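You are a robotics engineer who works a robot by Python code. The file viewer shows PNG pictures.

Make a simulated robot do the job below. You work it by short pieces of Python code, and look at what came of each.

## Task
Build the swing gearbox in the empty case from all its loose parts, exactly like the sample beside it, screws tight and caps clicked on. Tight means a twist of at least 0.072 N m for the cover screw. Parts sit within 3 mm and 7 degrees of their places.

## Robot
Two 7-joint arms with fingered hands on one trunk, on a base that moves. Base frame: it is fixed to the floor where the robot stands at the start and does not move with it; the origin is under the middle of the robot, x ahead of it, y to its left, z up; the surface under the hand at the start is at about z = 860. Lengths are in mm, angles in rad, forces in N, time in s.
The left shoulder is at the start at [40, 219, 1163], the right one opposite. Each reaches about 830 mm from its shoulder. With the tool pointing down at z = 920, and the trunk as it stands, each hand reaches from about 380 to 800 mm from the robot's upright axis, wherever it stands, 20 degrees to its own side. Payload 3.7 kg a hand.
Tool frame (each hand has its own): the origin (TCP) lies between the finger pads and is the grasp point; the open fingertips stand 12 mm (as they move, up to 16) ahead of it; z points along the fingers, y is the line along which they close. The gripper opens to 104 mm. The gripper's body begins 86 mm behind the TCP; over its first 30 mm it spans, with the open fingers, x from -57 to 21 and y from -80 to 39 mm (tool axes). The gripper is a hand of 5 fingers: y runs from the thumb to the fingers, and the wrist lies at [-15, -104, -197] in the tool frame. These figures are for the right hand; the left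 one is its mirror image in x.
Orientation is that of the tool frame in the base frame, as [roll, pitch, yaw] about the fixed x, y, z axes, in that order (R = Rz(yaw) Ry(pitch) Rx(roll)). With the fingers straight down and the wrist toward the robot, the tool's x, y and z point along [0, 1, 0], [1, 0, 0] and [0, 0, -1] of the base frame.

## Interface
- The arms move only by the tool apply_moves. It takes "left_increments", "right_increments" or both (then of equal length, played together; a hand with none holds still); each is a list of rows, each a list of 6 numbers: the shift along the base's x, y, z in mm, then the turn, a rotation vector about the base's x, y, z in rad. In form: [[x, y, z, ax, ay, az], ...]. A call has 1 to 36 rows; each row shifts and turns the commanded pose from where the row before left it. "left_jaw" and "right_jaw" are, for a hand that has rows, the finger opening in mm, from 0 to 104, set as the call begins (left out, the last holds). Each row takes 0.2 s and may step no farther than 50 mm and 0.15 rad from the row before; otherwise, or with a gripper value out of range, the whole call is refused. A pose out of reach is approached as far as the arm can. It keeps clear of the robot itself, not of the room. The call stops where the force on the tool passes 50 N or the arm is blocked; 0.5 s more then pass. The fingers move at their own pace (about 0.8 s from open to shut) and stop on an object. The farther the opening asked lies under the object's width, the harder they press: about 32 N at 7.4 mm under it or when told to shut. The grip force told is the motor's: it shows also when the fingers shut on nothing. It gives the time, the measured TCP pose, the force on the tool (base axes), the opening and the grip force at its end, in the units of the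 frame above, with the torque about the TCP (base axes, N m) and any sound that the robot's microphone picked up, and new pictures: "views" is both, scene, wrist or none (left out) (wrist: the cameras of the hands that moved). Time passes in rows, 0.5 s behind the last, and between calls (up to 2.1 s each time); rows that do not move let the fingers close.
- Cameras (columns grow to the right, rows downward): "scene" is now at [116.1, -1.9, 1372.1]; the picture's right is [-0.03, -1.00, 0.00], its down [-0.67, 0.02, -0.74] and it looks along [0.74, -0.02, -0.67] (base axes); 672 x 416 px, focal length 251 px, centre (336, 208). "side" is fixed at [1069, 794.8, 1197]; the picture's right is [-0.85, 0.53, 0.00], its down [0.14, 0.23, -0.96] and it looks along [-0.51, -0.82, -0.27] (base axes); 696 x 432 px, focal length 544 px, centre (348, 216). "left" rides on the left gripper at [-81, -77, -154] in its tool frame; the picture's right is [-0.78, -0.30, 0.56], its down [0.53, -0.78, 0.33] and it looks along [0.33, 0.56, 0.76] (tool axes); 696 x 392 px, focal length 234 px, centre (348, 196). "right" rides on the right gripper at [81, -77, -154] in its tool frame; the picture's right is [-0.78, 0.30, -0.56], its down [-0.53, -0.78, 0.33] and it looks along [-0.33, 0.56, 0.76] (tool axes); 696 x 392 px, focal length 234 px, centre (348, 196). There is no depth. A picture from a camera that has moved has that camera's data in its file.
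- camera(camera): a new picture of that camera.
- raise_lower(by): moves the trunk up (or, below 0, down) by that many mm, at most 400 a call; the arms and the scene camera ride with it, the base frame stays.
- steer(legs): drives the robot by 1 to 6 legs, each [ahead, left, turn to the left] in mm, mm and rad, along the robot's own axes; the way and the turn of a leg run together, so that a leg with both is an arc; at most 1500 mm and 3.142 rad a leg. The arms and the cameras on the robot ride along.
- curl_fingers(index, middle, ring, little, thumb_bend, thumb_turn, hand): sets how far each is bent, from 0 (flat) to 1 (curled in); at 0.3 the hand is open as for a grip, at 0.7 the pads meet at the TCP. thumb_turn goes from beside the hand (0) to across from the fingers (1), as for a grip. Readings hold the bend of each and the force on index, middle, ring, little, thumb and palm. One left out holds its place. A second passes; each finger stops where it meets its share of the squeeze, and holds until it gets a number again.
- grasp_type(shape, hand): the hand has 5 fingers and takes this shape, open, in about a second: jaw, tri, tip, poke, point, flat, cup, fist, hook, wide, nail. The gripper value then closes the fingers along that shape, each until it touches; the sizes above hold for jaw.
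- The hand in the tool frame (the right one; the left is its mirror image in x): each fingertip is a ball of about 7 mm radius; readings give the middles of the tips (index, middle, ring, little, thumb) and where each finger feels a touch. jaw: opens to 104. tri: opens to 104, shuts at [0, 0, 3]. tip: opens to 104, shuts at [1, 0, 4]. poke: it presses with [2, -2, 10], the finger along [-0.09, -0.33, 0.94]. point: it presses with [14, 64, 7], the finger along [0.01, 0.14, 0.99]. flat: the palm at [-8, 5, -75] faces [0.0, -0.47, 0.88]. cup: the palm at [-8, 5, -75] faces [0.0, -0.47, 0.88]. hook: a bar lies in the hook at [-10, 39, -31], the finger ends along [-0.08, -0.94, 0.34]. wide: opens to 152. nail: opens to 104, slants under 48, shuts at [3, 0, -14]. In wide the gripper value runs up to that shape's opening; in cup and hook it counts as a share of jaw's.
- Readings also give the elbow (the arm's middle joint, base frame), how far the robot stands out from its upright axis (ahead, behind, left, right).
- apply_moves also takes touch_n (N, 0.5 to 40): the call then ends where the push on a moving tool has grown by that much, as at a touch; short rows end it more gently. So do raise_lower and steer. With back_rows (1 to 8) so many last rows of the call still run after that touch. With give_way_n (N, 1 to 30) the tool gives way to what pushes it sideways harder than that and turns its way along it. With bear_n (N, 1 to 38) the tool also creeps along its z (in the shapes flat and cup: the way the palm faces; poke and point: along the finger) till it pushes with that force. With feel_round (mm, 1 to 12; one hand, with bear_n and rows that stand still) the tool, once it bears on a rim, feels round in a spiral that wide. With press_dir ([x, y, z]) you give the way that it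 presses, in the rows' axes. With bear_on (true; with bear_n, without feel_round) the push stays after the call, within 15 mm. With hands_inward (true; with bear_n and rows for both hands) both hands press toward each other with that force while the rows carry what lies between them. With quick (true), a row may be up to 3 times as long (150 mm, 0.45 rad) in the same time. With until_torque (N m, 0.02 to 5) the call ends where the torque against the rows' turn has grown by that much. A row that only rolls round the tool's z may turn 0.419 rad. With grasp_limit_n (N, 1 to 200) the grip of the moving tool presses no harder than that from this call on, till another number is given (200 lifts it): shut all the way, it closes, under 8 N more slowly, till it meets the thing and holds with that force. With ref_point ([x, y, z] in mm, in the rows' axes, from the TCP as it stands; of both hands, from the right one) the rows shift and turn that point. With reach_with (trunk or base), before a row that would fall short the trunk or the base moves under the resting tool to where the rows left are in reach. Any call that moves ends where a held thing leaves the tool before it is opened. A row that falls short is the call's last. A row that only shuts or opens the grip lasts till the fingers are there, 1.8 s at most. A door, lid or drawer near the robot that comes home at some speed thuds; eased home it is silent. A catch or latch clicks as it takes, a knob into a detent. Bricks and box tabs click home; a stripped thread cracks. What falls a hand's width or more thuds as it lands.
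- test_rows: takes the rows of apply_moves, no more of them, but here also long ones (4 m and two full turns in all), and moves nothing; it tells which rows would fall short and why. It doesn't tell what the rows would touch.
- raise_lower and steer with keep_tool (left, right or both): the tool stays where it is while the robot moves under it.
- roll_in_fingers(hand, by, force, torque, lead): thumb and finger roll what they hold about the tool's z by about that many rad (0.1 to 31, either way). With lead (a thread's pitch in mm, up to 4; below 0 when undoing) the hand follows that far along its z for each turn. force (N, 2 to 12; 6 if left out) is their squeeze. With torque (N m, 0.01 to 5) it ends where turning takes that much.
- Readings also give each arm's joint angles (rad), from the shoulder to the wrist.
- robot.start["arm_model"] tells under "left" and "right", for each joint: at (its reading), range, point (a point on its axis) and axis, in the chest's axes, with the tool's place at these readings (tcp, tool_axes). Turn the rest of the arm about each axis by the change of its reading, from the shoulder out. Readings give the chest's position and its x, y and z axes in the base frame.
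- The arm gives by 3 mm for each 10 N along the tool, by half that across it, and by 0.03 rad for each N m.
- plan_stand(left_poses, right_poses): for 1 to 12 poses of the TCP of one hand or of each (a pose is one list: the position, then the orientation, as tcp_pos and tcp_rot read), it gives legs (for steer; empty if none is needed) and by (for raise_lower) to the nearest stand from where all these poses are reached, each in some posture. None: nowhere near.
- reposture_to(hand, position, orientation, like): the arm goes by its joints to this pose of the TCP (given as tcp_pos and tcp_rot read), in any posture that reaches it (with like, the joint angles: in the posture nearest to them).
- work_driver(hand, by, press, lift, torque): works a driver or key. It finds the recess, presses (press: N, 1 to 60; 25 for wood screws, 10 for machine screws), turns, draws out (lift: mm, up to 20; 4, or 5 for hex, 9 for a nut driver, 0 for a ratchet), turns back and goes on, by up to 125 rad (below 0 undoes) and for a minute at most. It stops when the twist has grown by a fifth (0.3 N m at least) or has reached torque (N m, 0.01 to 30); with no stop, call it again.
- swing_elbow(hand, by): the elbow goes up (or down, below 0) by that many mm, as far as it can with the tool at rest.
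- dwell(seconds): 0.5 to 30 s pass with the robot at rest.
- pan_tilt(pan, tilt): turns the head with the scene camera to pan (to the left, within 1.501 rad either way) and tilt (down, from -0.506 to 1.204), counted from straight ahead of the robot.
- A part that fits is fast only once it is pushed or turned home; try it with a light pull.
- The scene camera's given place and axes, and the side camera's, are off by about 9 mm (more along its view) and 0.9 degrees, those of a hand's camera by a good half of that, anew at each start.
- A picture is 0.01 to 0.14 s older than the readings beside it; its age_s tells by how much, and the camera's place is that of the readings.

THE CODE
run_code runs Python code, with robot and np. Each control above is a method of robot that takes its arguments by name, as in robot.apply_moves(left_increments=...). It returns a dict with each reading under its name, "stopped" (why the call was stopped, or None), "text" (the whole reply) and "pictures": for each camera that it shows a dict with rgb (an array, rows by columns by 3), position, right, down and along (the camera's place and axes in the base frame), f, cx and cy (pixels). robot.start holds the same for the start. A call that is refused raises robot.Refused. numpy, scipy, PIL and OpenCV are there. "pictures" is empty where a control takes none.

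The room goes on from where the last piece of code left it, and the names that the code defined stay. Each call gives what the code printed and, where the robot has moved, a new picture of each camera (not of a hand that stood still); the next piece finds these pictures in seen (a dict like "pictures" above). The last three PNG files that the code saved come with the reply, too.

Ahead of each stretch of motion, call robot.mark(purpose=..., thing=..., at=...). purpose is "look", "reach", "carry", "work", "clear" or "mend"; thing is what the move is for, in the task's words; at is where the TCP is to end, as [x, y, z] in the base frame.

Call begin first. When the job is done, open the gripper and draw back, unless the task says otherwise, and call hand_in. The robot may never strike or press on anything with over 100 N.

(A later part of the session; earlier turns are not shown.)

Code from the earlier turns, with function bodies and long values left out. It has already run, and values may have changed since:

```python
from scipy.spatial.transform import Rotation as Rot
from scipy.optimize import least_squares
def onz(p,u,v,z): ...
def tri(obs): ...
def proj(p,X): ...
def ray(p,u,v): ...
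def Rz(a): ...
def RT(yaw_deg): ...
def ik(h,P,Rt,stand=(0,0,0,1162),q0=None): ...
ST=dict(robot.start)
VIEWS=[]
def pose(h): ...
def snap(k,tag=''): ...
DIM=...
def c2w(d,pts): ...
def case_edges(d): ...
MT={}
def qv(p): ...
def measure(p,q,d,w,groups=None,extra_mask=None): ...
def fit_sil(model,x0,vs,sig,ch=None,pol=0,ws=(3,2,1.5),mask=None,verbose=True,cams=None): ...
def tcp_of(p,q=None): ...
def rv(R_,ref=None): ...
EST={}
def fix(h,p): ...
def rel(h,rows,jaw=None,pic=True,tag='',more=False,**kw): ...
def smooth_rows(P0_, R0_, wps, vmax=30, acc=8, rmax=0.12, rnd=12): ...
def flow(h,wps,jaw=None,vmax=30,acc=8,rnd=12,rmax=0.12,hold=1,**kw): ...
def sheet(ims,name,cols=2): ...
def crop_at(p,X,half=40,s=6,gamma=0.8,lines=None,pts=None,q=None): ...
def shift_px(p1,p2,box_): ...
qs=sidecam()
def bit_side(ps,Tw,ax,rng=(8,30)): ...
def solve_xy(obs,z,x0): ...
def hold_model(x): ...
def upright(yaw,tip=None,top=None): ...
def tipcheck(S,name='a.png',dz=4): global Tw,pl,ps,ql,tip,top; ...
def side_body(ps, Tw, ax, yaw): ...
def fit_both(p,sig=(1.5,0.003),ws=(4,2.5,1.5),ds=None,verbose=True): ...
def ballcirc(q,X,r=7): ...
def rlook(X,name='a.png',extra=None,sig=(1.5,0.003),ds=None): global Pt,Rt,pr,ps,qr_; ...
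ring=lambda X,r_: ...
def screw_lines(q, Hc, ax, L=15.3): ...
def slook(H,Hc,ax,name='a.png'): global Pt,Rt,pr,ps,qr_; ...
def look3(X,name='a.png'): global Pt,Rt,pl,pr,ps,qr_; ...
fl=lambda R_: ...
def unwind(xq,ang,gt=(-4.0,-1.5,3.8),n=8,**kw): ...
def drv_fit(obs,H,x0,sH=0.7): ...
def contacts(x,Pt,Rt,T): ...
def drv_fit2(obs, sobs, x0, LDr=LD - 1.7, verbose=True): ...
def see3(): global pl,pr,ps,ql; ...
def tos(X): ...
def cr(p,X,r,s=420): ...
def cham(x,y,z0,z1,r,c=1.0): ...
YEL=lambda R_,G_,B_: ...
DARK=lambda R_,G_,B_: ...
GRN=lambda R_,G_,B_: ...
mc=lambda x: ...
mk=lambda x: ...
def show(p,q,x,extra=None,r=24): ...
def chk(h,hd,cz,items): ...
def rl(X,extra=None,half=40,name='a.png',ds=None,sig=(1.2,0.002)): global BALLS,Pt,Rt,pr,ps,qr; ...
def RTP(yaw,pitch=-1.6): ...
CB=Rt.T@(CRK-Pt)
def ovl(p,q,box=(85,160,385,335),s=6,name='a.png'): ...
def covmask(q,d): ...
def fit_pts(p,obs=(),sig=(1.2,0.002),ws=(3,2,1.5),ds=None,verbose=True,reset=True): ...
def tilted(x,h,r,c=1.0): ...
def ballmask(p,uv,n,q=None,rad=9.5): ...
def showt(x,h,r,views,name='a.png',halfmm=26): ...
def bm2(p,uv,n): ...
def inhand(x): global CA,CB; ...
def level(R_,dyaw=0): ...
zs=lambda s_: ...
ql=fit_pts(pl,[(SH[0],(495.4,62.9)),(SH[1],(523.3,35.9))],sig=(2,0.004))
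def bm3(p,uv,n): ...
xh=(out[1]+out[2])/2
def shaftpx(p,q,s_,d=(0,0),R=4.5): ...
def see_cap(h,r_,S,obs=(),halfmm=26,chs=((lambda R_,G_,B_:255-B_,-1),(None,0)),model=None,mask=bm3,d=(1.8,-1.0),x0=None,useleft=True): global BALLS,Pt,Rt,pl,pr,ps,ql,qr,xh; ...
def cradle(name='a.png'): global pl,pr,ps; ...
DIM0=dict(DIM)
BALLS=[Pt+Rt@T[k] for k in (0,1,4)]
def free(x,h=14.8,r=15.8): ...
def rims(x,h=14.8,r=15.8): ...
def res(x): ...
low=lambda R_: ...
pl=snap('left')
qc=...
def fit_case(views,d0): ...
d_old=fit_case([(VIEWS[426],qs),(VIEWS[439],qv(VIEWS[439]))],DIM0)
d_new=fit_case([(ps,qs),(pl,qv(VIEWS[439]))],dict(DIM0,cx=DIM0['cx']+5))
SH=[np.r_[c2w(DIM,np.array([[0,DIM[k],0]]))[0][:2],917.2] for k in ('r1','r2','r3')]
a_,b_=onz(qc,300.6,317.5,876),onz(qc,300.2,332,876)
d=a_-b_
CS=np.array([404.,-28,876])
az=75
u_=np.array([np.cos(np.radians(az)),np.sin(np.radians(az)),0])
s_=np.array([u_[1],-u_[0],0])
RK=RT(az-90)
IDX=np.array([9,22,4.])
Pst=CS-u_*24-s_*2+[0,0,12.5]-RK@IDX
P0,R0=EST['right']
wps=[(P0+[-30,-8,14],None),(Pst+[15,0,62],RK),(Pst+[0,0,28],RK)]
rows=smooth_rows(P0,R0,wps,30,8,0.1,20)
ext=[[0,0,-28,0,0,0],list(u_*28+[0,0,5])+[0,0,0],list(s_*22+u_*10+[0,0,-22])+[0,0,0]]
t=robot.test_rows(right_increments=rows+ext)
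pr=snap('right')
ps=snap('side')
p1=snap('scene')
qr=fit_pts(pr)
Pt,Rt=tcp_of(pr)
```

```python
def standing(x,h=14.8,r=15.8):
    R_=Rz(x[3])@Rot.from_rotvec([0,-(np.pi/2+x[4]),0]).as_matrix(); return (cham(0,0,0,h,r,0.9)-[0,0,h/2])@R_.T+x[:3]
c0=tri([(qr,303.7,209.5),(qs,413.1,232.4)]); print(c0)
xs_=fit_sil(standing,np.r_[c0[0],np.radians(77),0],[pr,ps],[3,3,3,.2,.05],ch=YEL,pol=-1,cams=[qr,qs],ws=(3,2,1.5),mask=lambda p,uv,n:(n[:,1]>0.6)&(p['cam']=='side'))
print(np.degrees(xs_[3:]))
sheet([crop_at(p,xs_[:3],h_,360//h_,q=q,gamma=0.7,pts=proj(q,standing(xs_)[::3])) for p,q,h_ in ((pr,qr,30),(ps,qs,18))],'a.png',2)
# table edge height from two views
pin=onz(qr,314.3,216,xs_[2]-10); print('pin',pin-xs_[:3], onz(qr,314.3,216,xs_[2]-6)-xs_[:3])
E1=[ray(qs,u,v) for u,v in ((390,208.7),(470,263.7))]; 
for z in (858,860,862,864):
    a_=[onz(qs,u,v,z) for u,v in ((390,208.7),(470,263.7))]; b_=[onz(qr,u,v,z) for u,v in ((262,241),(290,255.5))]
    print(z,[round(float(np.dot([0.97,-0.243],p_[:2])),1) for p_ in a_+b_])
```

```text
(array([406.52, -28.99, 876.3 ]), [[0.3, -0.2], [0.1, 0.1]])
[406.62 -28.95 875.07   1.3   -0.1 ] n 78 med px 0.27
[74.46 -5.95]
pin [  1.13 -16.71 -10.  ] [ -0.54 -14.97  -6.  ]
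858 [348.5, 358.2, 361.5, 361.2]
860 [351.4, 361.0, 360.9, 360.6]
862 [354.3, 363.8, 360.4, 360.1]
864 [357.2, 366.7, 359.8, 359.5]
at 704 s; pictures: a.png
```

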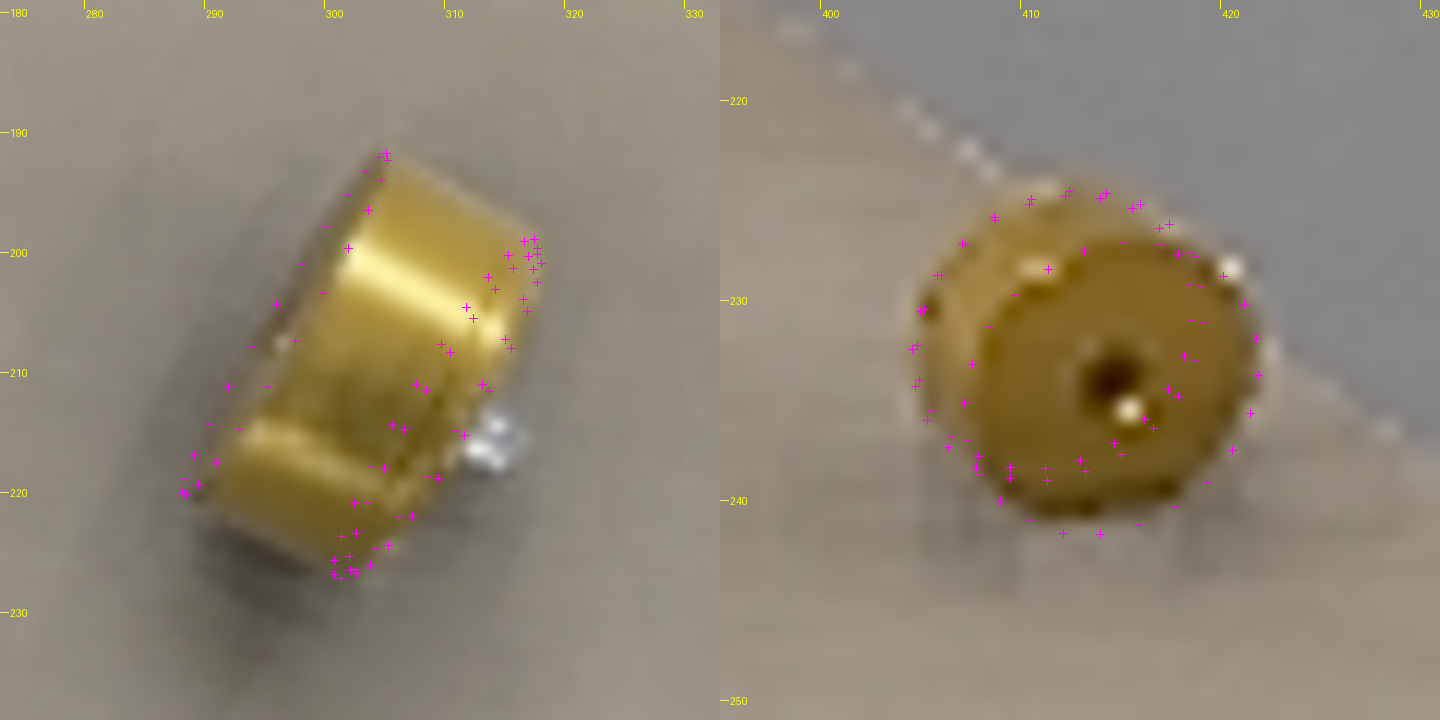

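```python
fix('right',pr); Pt,Rt=EST['right']
CS=xs_[:3].copy(); az=73.5; u_=np.array([np.cos(np.radians(az)),np.sin(np.radians(az)),0]); s_=np.array([u_[1],-u_[0],0])
IDX=np.array([9.2,21.8,4.0]); bp=lambda u,z: np.r_[(CS+u_*u-s_*1.5)[:2],z]-Rt@IDX
pts=[bp(-23,903),bp(-22,893),bp(-20,887.5),bp(-16,886.5),bp(-11.5,886.5),bp(-7,887),bp(-3,888.3),bp(1,891),bp(4.5,895.5),bp(8,903),bp(11,912)]
rows=np.diff(np.vstack([Pt]+pts),axis=0); print(rows.round(1))
robot.mark(purpose='mend',thing='crank disc',at=[float(v) for v in pts[-1]])
r=rel('right',[list(x) for x in rows]+[[0,0,0]],more=True)
pr=snap('right'); ps=snap('side'); qr=fit_pts(pr); fix('right',pr)
X=CS+u_*20-[0,0,7]
sheet([crop_at(pr,X,45,8,q=qr,gamma=0.7,pts=proj(qr,X[None])),crop_at(ps,X,30,12,q=qs,gamma=0.7,pts=proj(qs,X[None]))],'a.png',2)
```

```text
fix right [369.06 -54.48 921.28] [ -0.14  -0.34 -15.06]
[[  6.1   0.7 -14.4]
 [  0.3   1.  -10. ]
 [  0.6   1.9  -5.5]
 [  1.1   3.8  -1. ]
 [  1.3   4.3   0. ]
 [  1.3   4.3   0.5]
 [  1.1   3.8   1.3]
 [  1.1   3.8   2.7]
 [  1.    3.4   4.5]
 [  1.    3.4   7.5]
 [  0.9   2.9   9. ]]
right t 706.6 stop None tcp [386.8 -21.6 915.1] rot [ -0.1   -0.31 -14.83] F [-0.8, 0.9, -0.3] M [0.01, 0.01, -0.04] gap 31.0 grip 0.0 ff [0.0, 0.0, 0.0, 0.0, 0.0, 0.1] tips [9.5, 21.5, 4.4] [-0.2, -23.1, 3.9]
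  tips [[9.5, 21.5, 4.4], [-9.1, 22.2, 3.2], [-25.9, -7.4, -55.3], [-36.1, -9.2, -60.6], [-0.2, -23.1, 3.9]] q [1.367, 0.07, -1.773, 2.121, 0.716, -1.826, 2.058]
   est [386.16 -22.09 916.3 ] [ -0.14  -0.31 -14.97] cmd [384.84 -21.18 915.88]
view 481 n [57, 57] med 0.32 pts [] e [-0.98  1.14  1.26] [-1.75 -1.86  1.53]
fix right [386.73 -22.85 919.6 ] [ -0.26  -0.38 -14.89]
at 707 s; pictures: scene, right, side, a.png
```

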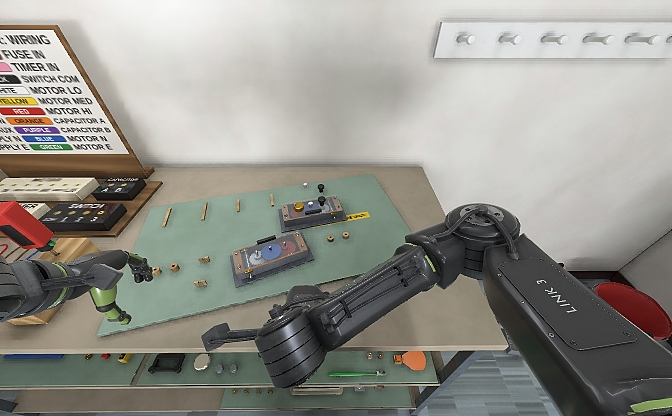

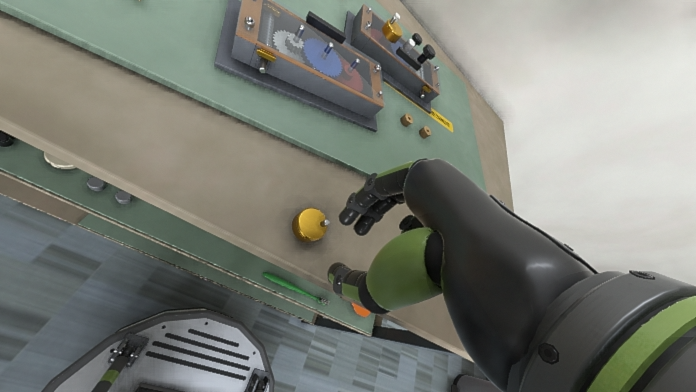

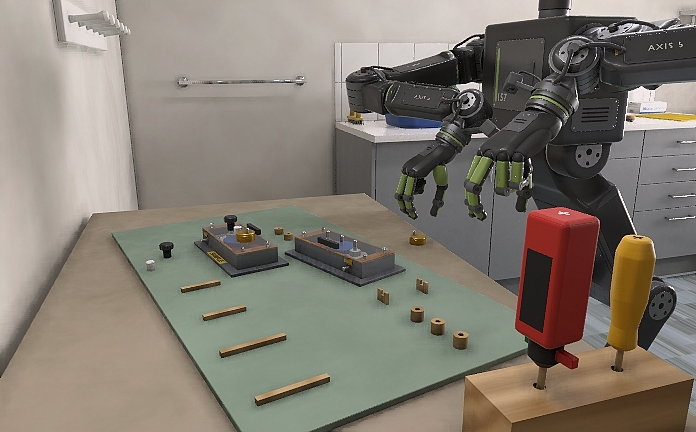

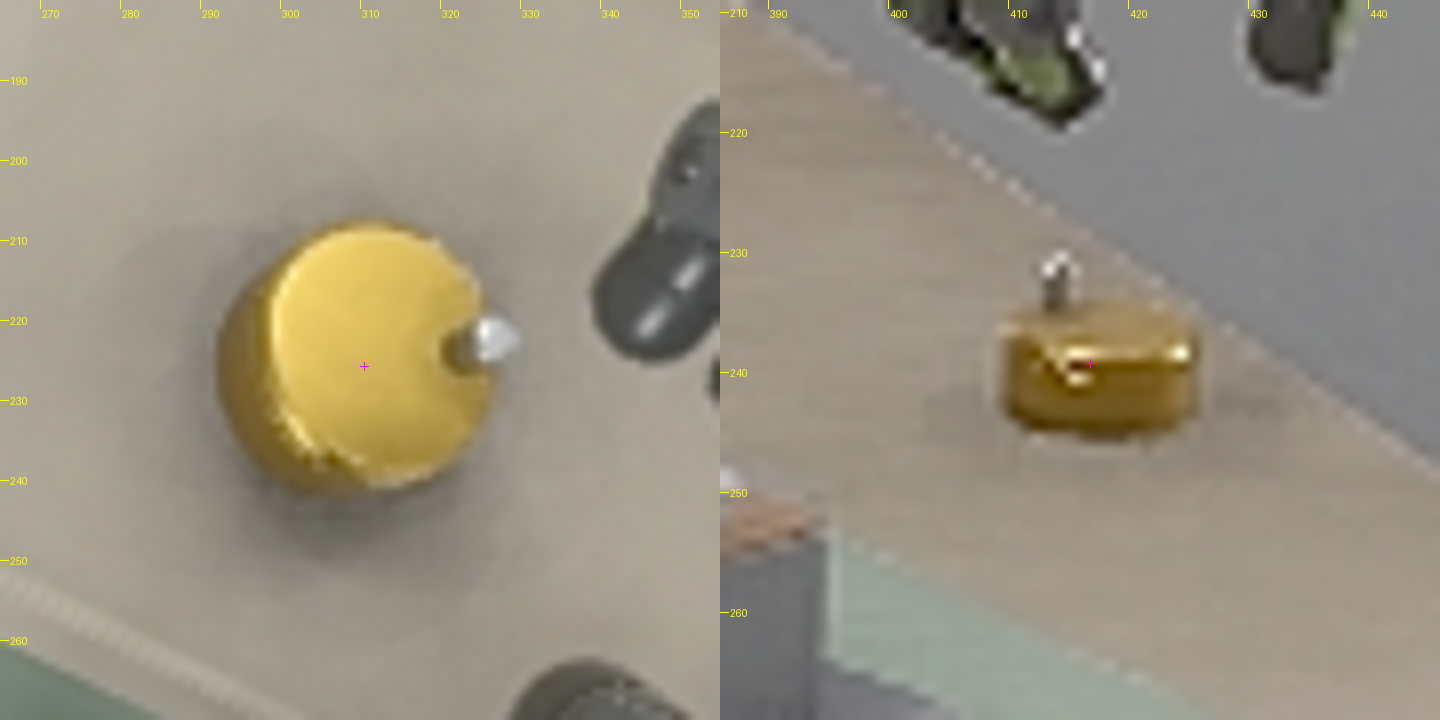

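```python
Pt,Rt=EST['right']
c0=tri([(qr,312.3,224.3),(qs,417.6,236.2)]); print(c0)
xc=fit_sil(lambda x:cham(x[0],x[1],x[2],x[2]+14.8,15.8,0.9),[c0[0][0],c0[0][1],c0[0][2]-14.8],[pr,ps],[3,3,3],ch=YEL,pol=-1,cams=[qr,qs],ws=(2,1.5))
pin=onz(qr,326.8,222.2,xc[2]+22.6); d=pin-xc; print('pin',d,np.hypot(*d[:2]),np.degrees(np.arctan2(d[1],d[0])),'target',np.degrees(DIM['th'])-90)
print(tri([(qr,326.8,222.2),(qs,414.2,230.8)]))
def zof(X,v):
    zs_=np.linspace(X[2]-10,X[2]+10,201); vv=proj(qs,np.c_[np.tile(X[:2],(201,1)),zs_])[:,1]; return zs_[np.argmin(abs(vv-v))]
for nm,tl,uv in (('index',[9.5,23.5,11.8],(414.3,219.6)),('thumb',[0,-27,11.5],(435.7,216.8))):
    X=Pt+Rt@np.array(tl); print(nm,X,proj(qs,X),uv,'z seen',zof(X,uv[1]))
print(pose('right')[0],Pt)
```

```text
(array([411.8 ,  -8.42, 874.87]), [[0.0, -0.0], [0.0, -0.0]])
[412.58  -8.95 861.27] n 101 med px 0.26
pin [  2.03 -10.08  22.6 ] 10.282957512130553 -78.61226165750666 target -80.76860787253135
(array([413.84, -18.08, 884.34]), [[-0.7, 0.4], [-0.3, -0.3]])
index [411.96 -19.77 907.94] [[414.45 218.74]] (414.3, 219.6) z seen 906.1358060184164
thumb [360.71 -15.97 907.91] [[435.67 215.5 ]] (435.7, 216.8) z seen 905.2122881388512
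[386.8 -21.6 915.1] [386.73 -22.85 919.6 ]
at 707 s; pictures: none, as the robot has not moved
```

```python
CRK=xc.copy()
EST['right']=(np.r_[Pt[:2],917.4],Rt)
RC=RTP(-15,-1.0)
Pg=CRK+[0,0,12.0]-RC@np.array([-0.2,-0.9,3.6]); print(Pg)
robot.mark(purpose='reach',thing='crank disc',at=[float(v) for v in Pg])
r=flow('right',[(Pg+[0,0,26],RC),(Pg+[0,0,2.5],RC)],jaw=45,vmax=16,acc=6,rnd=10,more=True)
def tipview(X,half=45,h2=24,extra=(),name='a.png',fit=True):
    global pr,ps,qr,Pt,Rt,BALLS
    pr=snap('right'); ps=snap('side'); qr=fit_pts(pr) if fit else qv(pr); Pt,Rt=tcp_of(pr); T=np.array(ST['right_fingertips']); BALLS=[Pt+Rt@T[k] for k in (0,1,4)]
    print('cam tcp',Pt,'balls rel',[(b-X).round(1) for b in BALLS])
    Lr=[ballcirc(qr,b,6.8) for b in BALLS]+[proj(qr,l) for l in extra]; Ls=[ballcirc(qs,b,6.8) for b in BALLS]+[proj(qs,l) for l in extra]
    sheet([crop_at(pr,X,half,700//(2*half),gamma=0.65),crop_at(pr,X,half,700//(2*half),lines=Lr,gamma=0.65),crop_at(ps,X,h2,700//(2*h2),q=qs),crop_at(ps,X,h2,700//(2*h2),q=qs,lines=Ls)],name,2)
tipview(CRK+[0,0,12],half=55,extra=[ring(CRK,15.8),ring(CRK+[0,0,14.8],14.9)])
```

```text
[413.44  -8.97 876.89]
rows 7
right t 708.1 stop None tcp [414.6  -6.6 877.3] rot [  0.26  -0.65 -15.06] F [-0.6, 0.8, -0.2] M [0.02, 0.01, 0.03] gap 42.8 grip 0.1 ff [0.0, 0.0, 0.0, 0.0, 0.1, 0.0] tips [8.1, 29.3, 5.1] [0.1, -30.1, 2.7]
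  tips [[8.1, 29.3, 5.1], [-8.7, 30.1, 5.1], [-25.9, -7.4, -55.3], [-36.1, -9.2, -60.6], [0.1, -30.1, 2.7]] q [1.306, 0.033, -1.833, 1.96, 0.625, -1.717, 2.016]
   est [413.83  -7.73 878.32] [  0.08  -0.8  -15.  ] cmd [413.44  -8.97 879.39]
view 484 n [49, 46] med 0.4 pts [] e [-1.9   0.01  0.41] [-4.24 -3.43  1.1 ]
cam tcp [412.33  -7.79 878.94] balls rel [array([30.2,  1.5,  1. ]), array([ 26.7, -15. ,   1. ]), array([-29.3,   9. ,   2.5])]
at 708 s; pictures: scene, right, side, a.png
```

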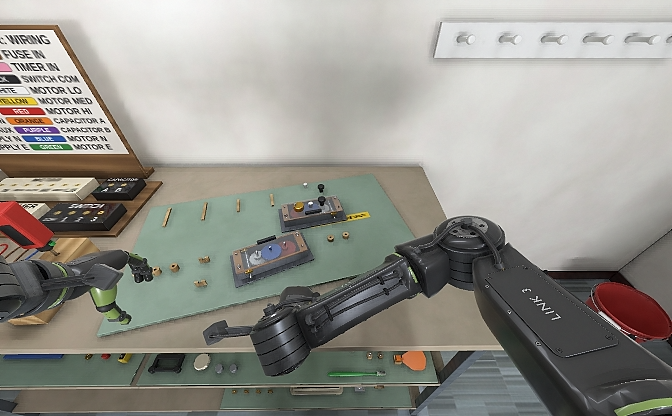

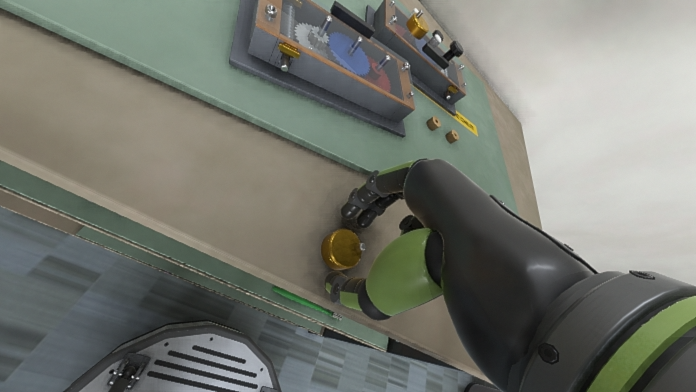

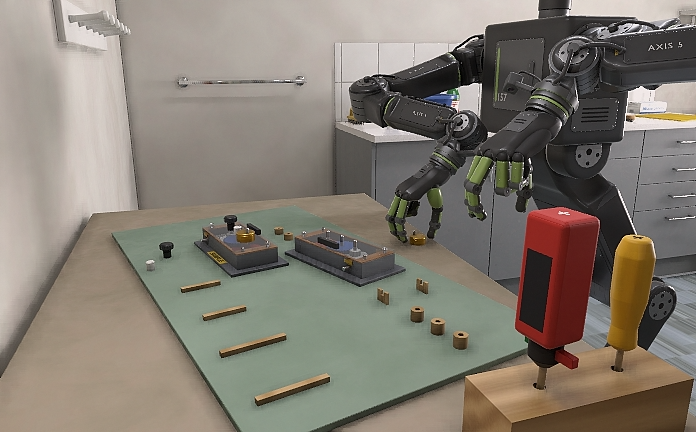

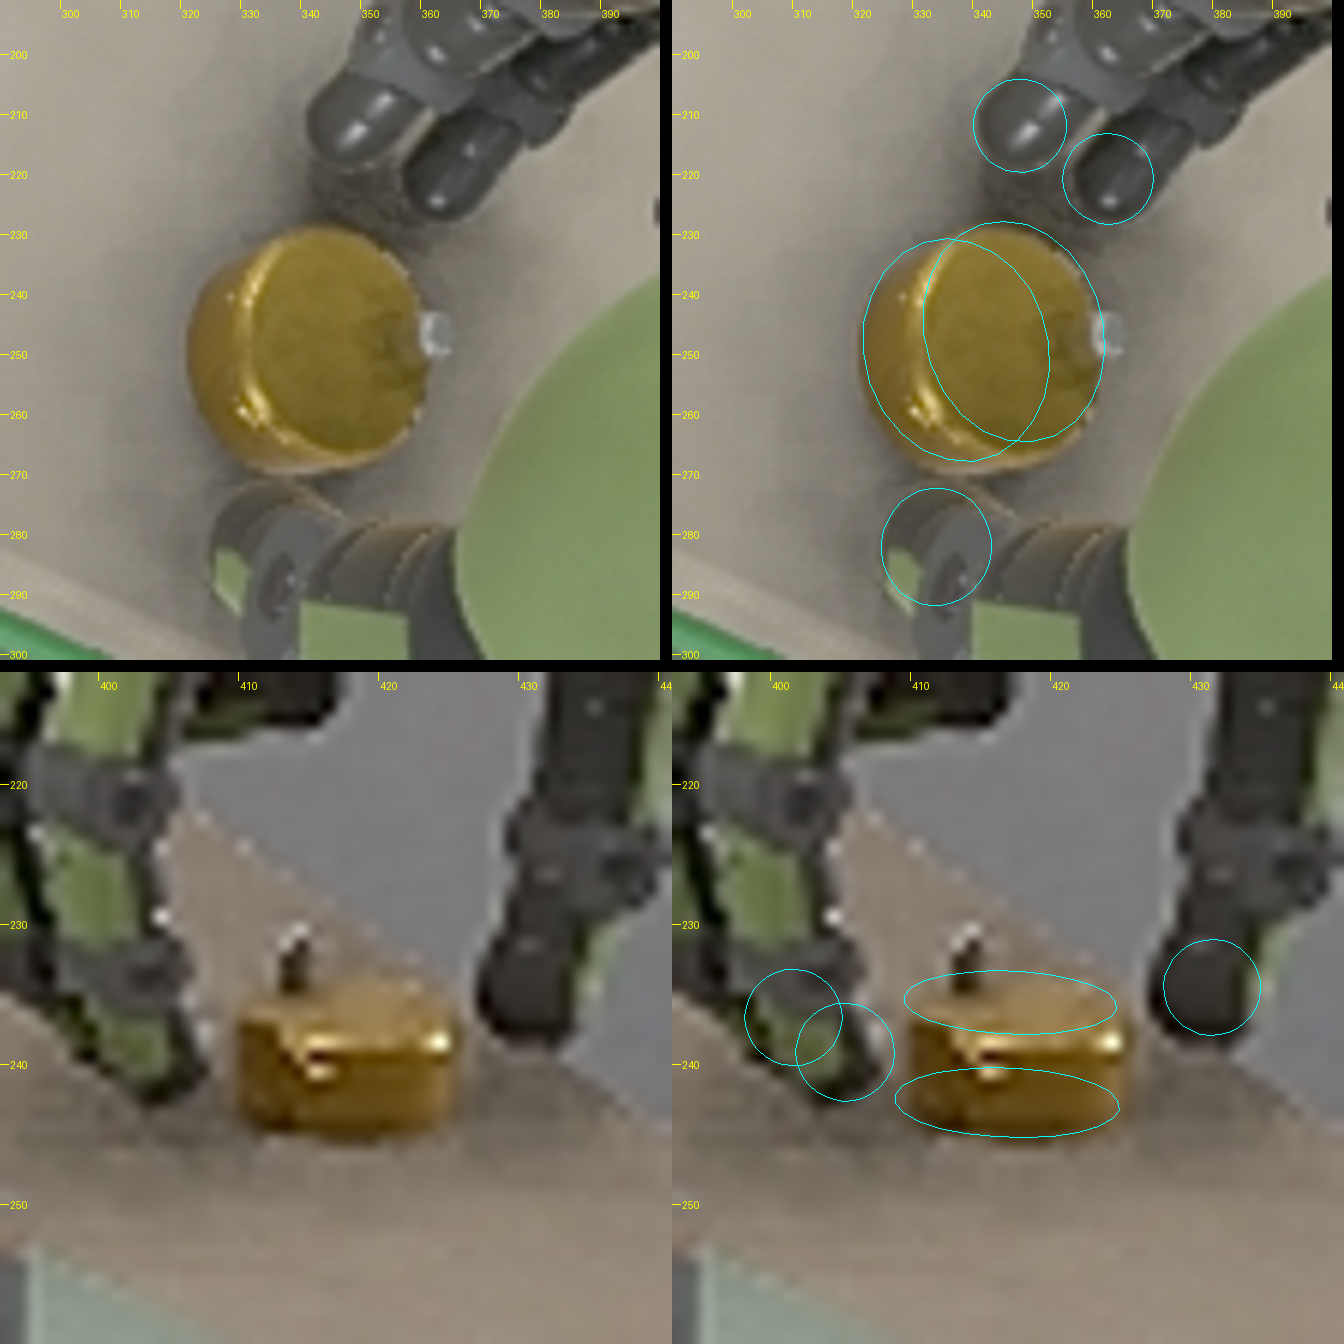

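```python
dR=Rot.from_rotvec(Rt[:,0]*np.radians(-0.7)).as_rotvec()
d=Rt[:,0]*-0.7+[0,0,-1.5]
r=rel('right',[list(d*0.6)+list(dR*0.6),list(d*0.4)+list(dR*0.4)],pic=False)
r=rel('right',[[0]*6]*2,jaw=0,grasp_limit_n=9,more=True)
tipview(CRK+[0,0,12],half=45,extra=[ring(CRK,15.8),ring(CRK+[0,0,14.8],14.9)])
```

```text
right t 708.9 stop None tcp [413.5  -8.3 876.9] rot [  0.03  -1.54 -14.94] F [0.2, 1.0, 0.5] M [0.01, 0.02, 0.0] gap 42.8 grip 0.0 ff [0.0, 0.0, 0.0, 0.0, 0.1, 0.0] tips [8.1, 29.3, 5.1] [0.1, -30.1, 2.7]
   est [413.58  -8.35 876.86] [  0.01  -1.52 -14.97] cmd [413.65  -8.4  876.82]
right t 710.4 stop None tcp [414.1  -7.8 877. ] rot [  0.03  -1.54 -14.94] F [1.1, 0.8, 0.6] M [-0.03, 0.01, 0.0] gap 22.1 grip 7.0 ff [4.8, 2.2, 0.1, 0.1, 6.3, 0.0] tips [9.0, 15.4, 5.2] [0.1, -25.0, 2.8]
  tips [[9.0, 15.4, 5.2], [-8.4, 14.6, 3.7], [-25.2, -6.8, -59.1], [-36.3, -8.0, -65.2], [0.1, -25.0, 2.8]] q [1.304, 0.03, -1.843, 1.963, 0.607, -1.726, 2.025]
  extra {'left_mean force': [0.16, -0.01, -0.1], 'right_mean force': [0.18, 0.17, 0.21], 'right_touch': [[7.1, 11.0, 5.0], [-6.9, 9.7, 4.7], None, None, [0.2, -20.1, 3.0]]}
   est [413.67  -8.33 876.89] [  0.02  -1.52 -14.97] cmd [413.58  -8.35 876.86]
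view 487 n [48, 48] med 0.37 pts [] e [-1.23  0.56  0.19] [-0.75 -2.02  0.82]
cam tcp [412.54  -8.35 877.2 ] balls rel [array([17.3,  5.3, -0.8]), array([ 12. , -11.3,   0.6]), array([-24.1,   7.1,   0.4])]
at 710 s; pictures: scene, right, side, a.png
```

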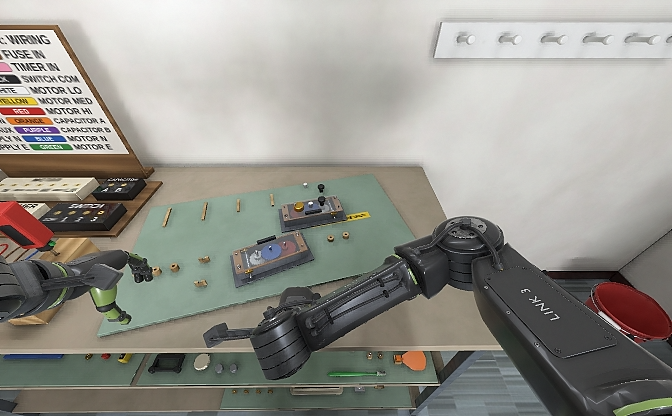

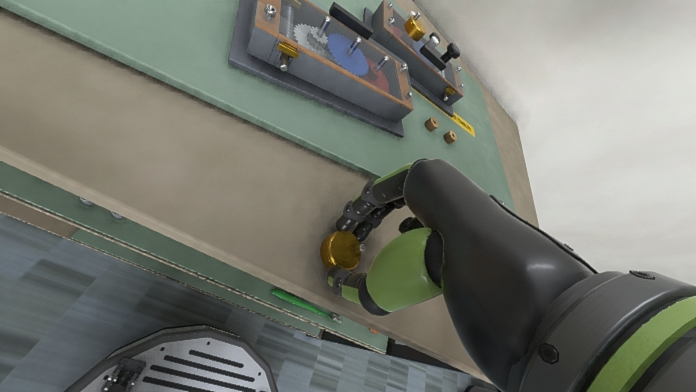

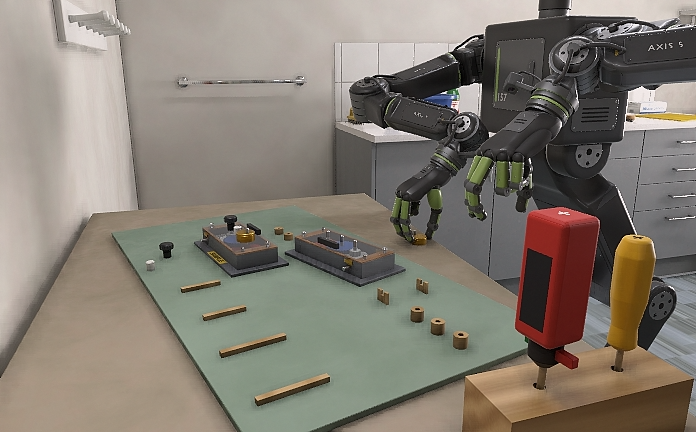

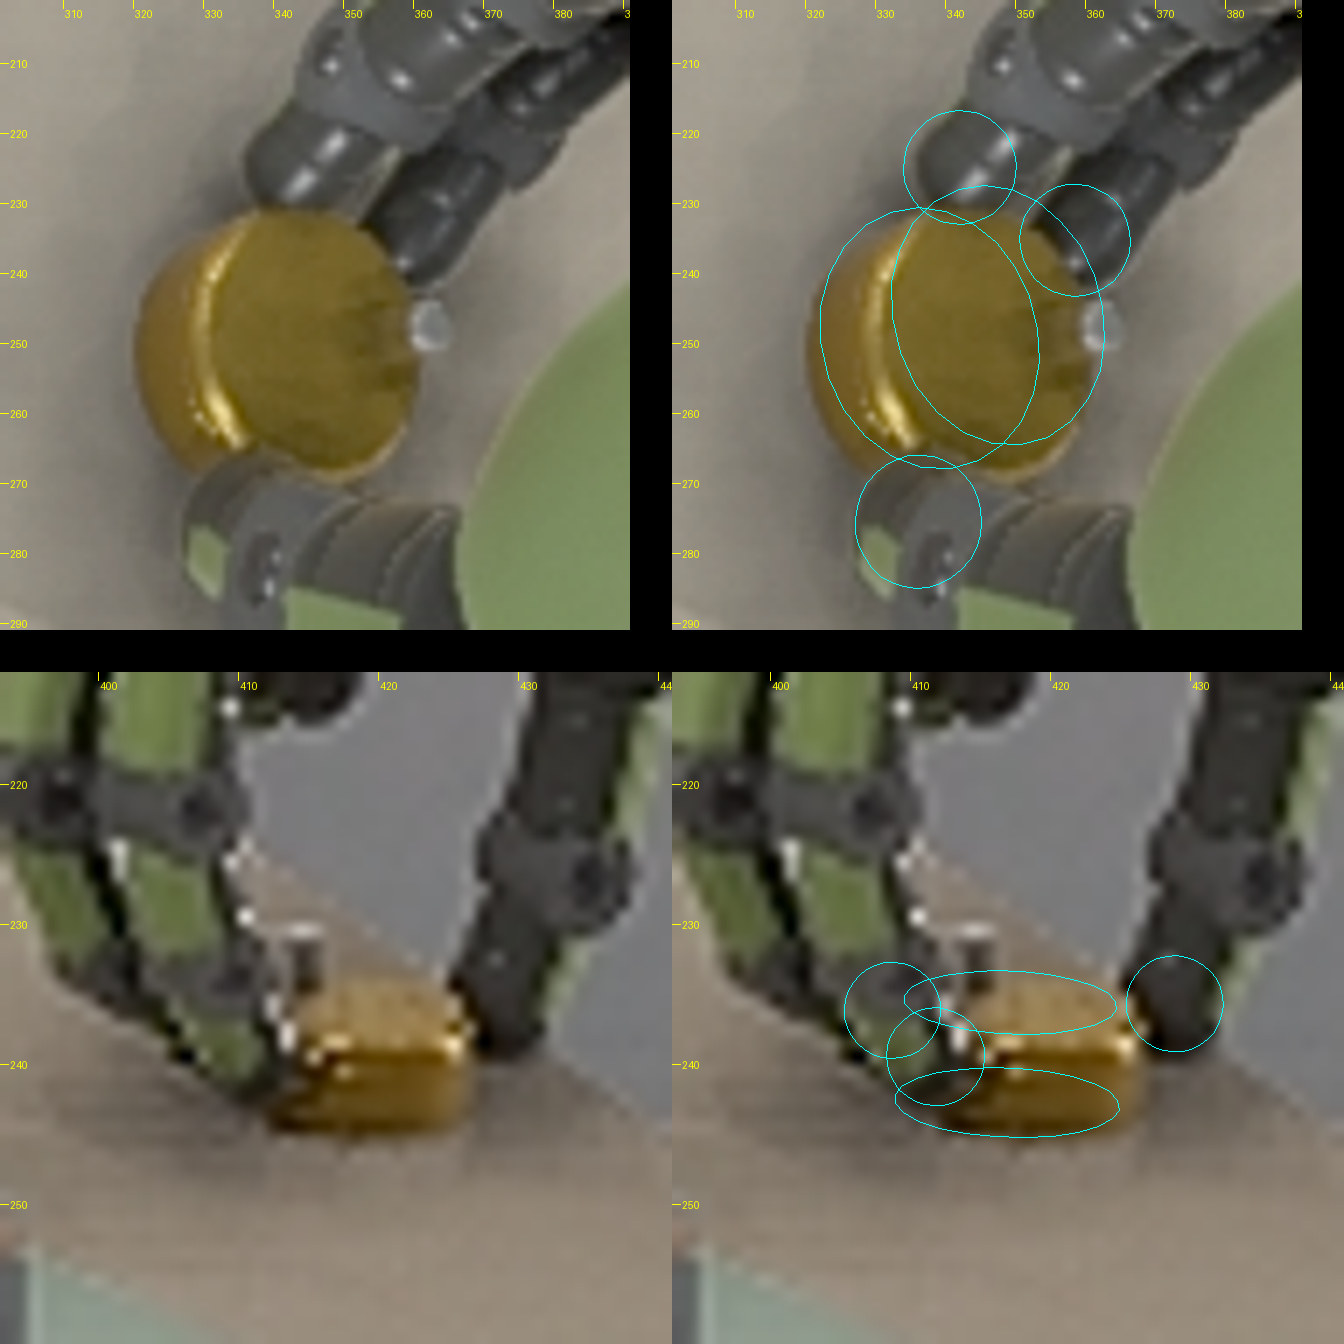

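```python
p2=snap('right'); a=np.asarray(pr['rgb'],float); b=np.asarray(p2['rgb'],float)
def gold_c(p):
    im=np.asarray(p['rgb'],float)[215:280,310:375]; m=np.clip(((im[...,0]-im[...,2])/(im[...,0]+10)-0.3)/0.15,0,1)*(im[...,0]>im[...,1]*1.03); yy,xx=np.mgrid[215:280,310:375]; return np.array([(m*xx).sum(),(m*yy).sum()])/m.sum(),m.sum()
g1,g2=gold_c(pr),gold_c(p2); print(g1,g2)
qr=fit_pts(p2); pr=p2; fix('right',pr); Pt,Rt=EST['right']
x=fit_sil(lambda x:tilted(x,14.8,15.8,0.9),np.r_[CRK+[-3,1,0],0,0],[pr,ps],[3,3,.6,.02,.02],ch=YEL,pol=-1,cams=[qr,qs],ws=(2,1.5),mask=bm3); print(np.degrees(x[3:]))
x[3:]=0; inhand(x)
if np.linalg.norm(g1[0]-g2[0])<0.6:
    RP=level(Rt,-1.5); Pg=SH[2]+[0,0,6]-RP@CB
    wps=[(Pt+[4,0,22],None),(np.r_[530,-10,Pg[2]+7],RP),(Pg+[0,0,6],RP),(Pg,RP)]
    robot.mark(purpose='carry',thing='crank disc',at=[float(v) for v in Pg])
    r=flow('right',wps,vmax=26,acc=6,rnd=12,more=True)
    pl=snap('left'); ql=fit_pts(pl)
    see_cap(14.8,15.8,SH[2],obs=SH[:2],d=(0.8,-0.5)); ovl(pr,qr,name='b.png'); print(gold_c(pr))
```

```text
(array([340.49, 250.14]), np.float64(1299.6730273179546)) (array([340.51, 250.14]), np.float64(1298.7193632477383))
view 489 n [49, 45] med 0.24 pts [] e [-0.55  0.57  0.16] [0.29 0.07 0.22]
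fix right [412.84  -8.21 876.95] [  0.04  -1.49 -14.98]
[409.65  -7.61 860.6    0.04   0.  ] n 70 med px 0.21
[2.32 0.07]
in hand [-0.31 -3.65 16.26] [ 0.    0.03 -1.  ]
rows 14
right t 713.4 stop None tcp [615.4 -11.8 938.9] rot [ -0.07  -1.65 -16.49] F [-0.4, -0.2, -1.4] M [0.03, -0.03, 0.0] gap 21.1 grip 9.3 ff [6.3, 2.8, 0.0, 0.0, 8.7, 0.0] tips [9.0, 15.4, 5.2] [0.1, -25.0, 2.8]
  tips [[9.0, 15.4, 5.2], [-8.4, 14.6, 3.7], [-24.9, -4.5, -66.2], [-37.1, -6.0, -71.2], [0.1, -25.0, 2.8]] q [1.408, -0.084, -1.604, 1.243, 0.75, -1.398, 1.477]
  extra {'right_touch': [[6.9, 10.5, 4.7], [-7.0, 9.3, 3.8], None, None, [0.5, -19.6, 3.0]]}
   est [615.02 -11.96 939.29] [ -0.05  -1.56 -16.5 ] cmd [614.79 -12.43 939.55]
view 491 n [58, 21] med 0.19 pts [] e [ 0.36 -0.25  0.46] [ 0.61 -0.43 -1.18]
view 492 n [38, 31] med 0.35 pts [-0.25  0.41  0.03 -0.38] e [-1.58  1.12  1.16] [-7.43 -4.45 -2.61]
fix right [613.78 -11.67 941.48] [ -0.53  -1.88 -16.66]
predicted [-0.93  0.6   7.91] [-0.59 -0.3 ]
   fit [-0.64 -0.33  6.03] [0.07 1.87]
   fit [-0.67 -0.39  5.93] [0.13 1.34]
(array([342.84, 249.67]), np.float64(1088.973194210029))
at 713 s; pictures: scene, right, side, a.png, b.png
```

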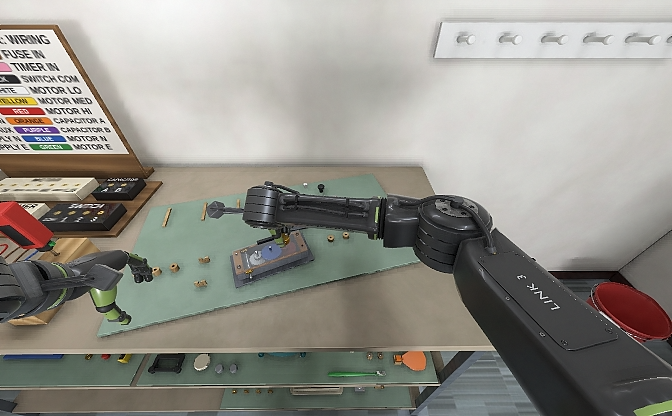

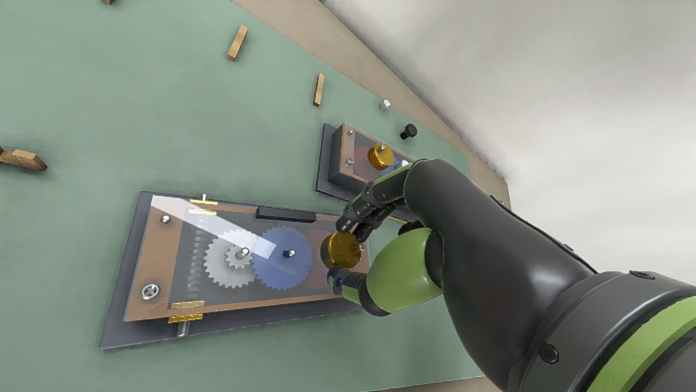

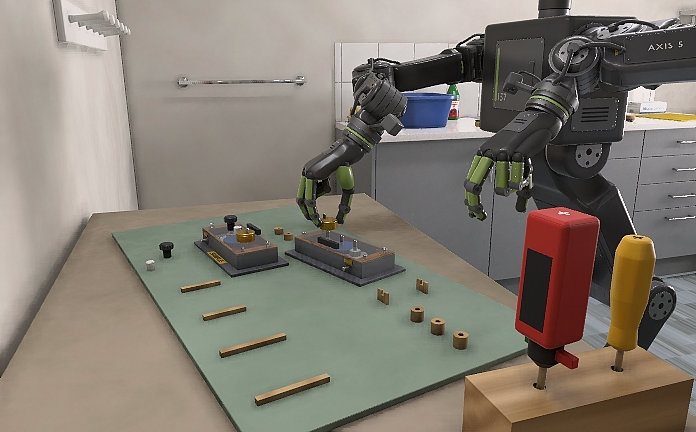

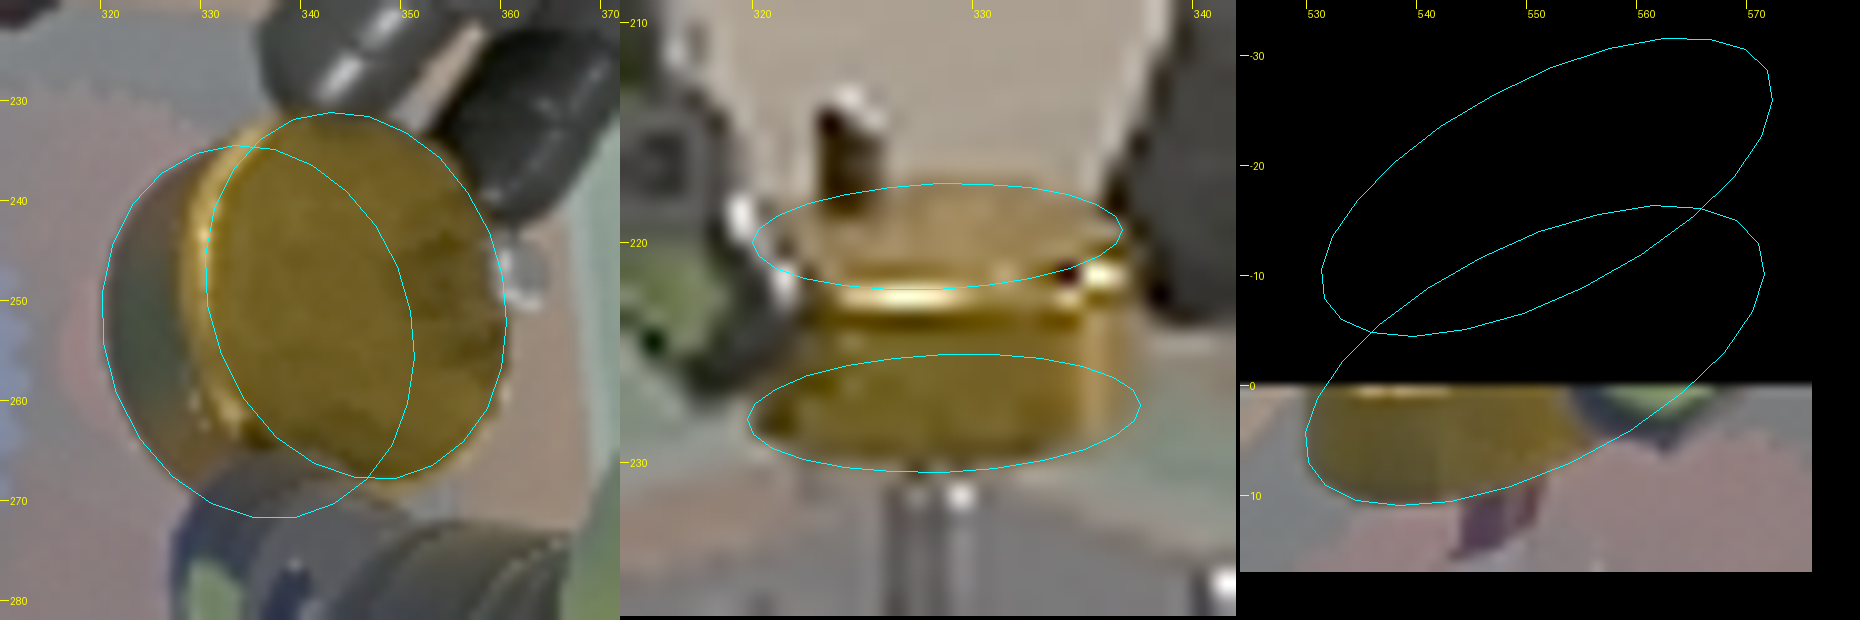

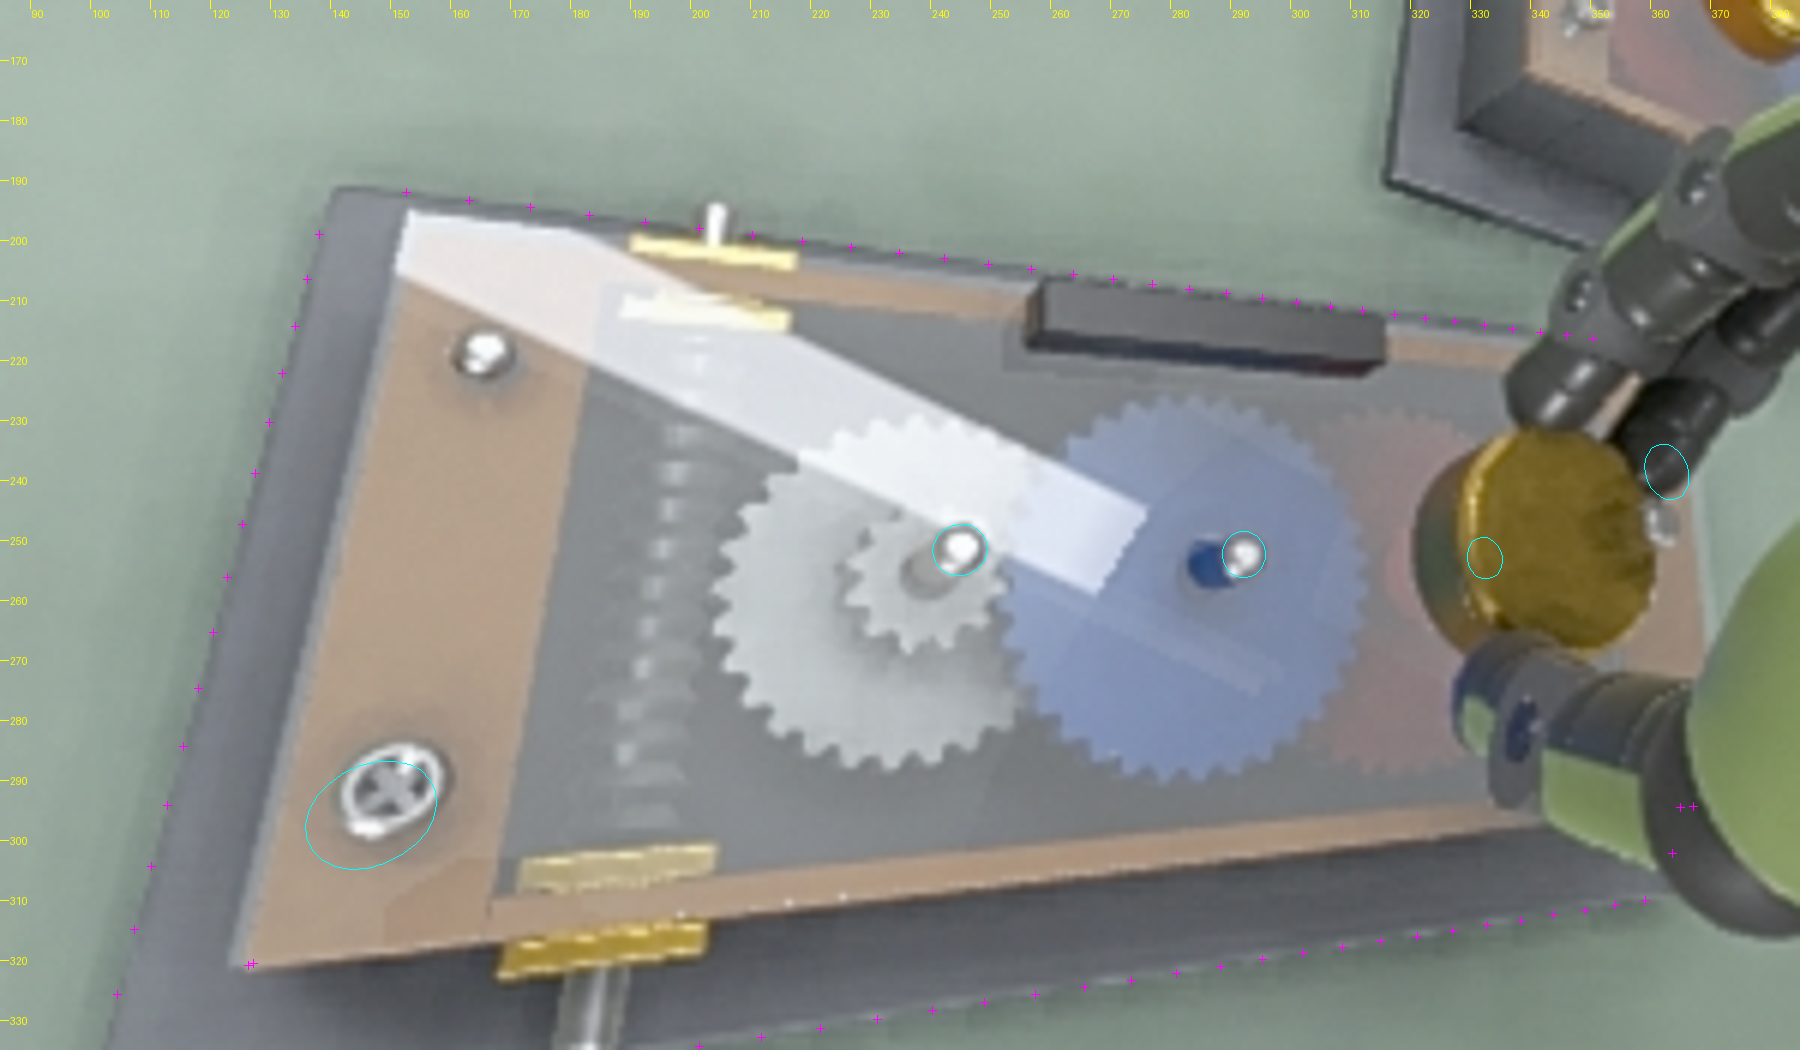

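```python
inhand(xh); Z0=pose('right')[0][2]
r=rel('right',[[0.5,0.2,-2.5,0,-0.006,0],[0.2,0.1,-2,0,-0.006,0],[0,0,-1.5]]+[[0,0,-1.4]]*7,touch_n=2.5,more=True)
print('went',Z0-pose('right')[0][2])
see_cap(14.8,15.8,SH[2],obs=SH[:2],d=(0.8,-0.5))
```

```text
in hand [-1.15 -3.17 18.21] [ 0.    0.06 -1.  ]
right t 716.3 stop stopped in row 10 (right hand): the force on the tool changed by as much as was asked; the commanded pose now lies on the row's line, as far along as the tool got tcp [615.4 -12.3 924.8] rot [  0.46  -2.02 -16.61] F [0.8, 1.3, -0.4] M [0.01, 0.01, -0.01] gap 21.6 grip 8.9 ff [7.5, 2.6, 0.0, 0.0, 9.7, 0.0] tips [7.7, 14.8, 4.2] [0.1, -25.0, 2.8]
  tips [[7.7, 14.8, 4.2], [-8.4, 14.6, 3.7], [-24.9, -4.5, -66.2], [-37.1, -6.0, -71.2], [0.1, -25.0, 2.8]] q [1.379, -0.082, -1.618, 1.234, 0.717, -1.372, 1.492]
  extra {'right_touch': [[7.0, 10.4, 3.9], [-6.2, 10.3, 3.5], None, None, [-0.2, -20.7, 3.0]], 'stopped in row 10 (right hand)': "the force on the tool changed by as much as was asked; the commanded pose now lies on the row's line, as far along as the tool got"}
   est [616.09 -12.16 924.53] [  0.41  -2.1  -16.62] cmd [614.48 -11.37 925.68]
went 14.100000000000023
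view 496 n [37, 26] med 0.29 pts [-0.77  1.41  0.53 -1.64] e [-1.8   1.79  2.56] [-14.06  -3.45   2.34]
fix right [615.75 -12.27 928.45] [ -0.4   -2.49 -16.47]
predicted [ 1.52 -0.97 -7.08] [0.13 0.99]
   fit [ 2.14 -1.48 -8.43] [-1.71 -4.71]
   fit [ 2.18 -1.66 -8.68] [-1.7 -4.1]
at 716 s; pictures: scene, right, side, a.png
```

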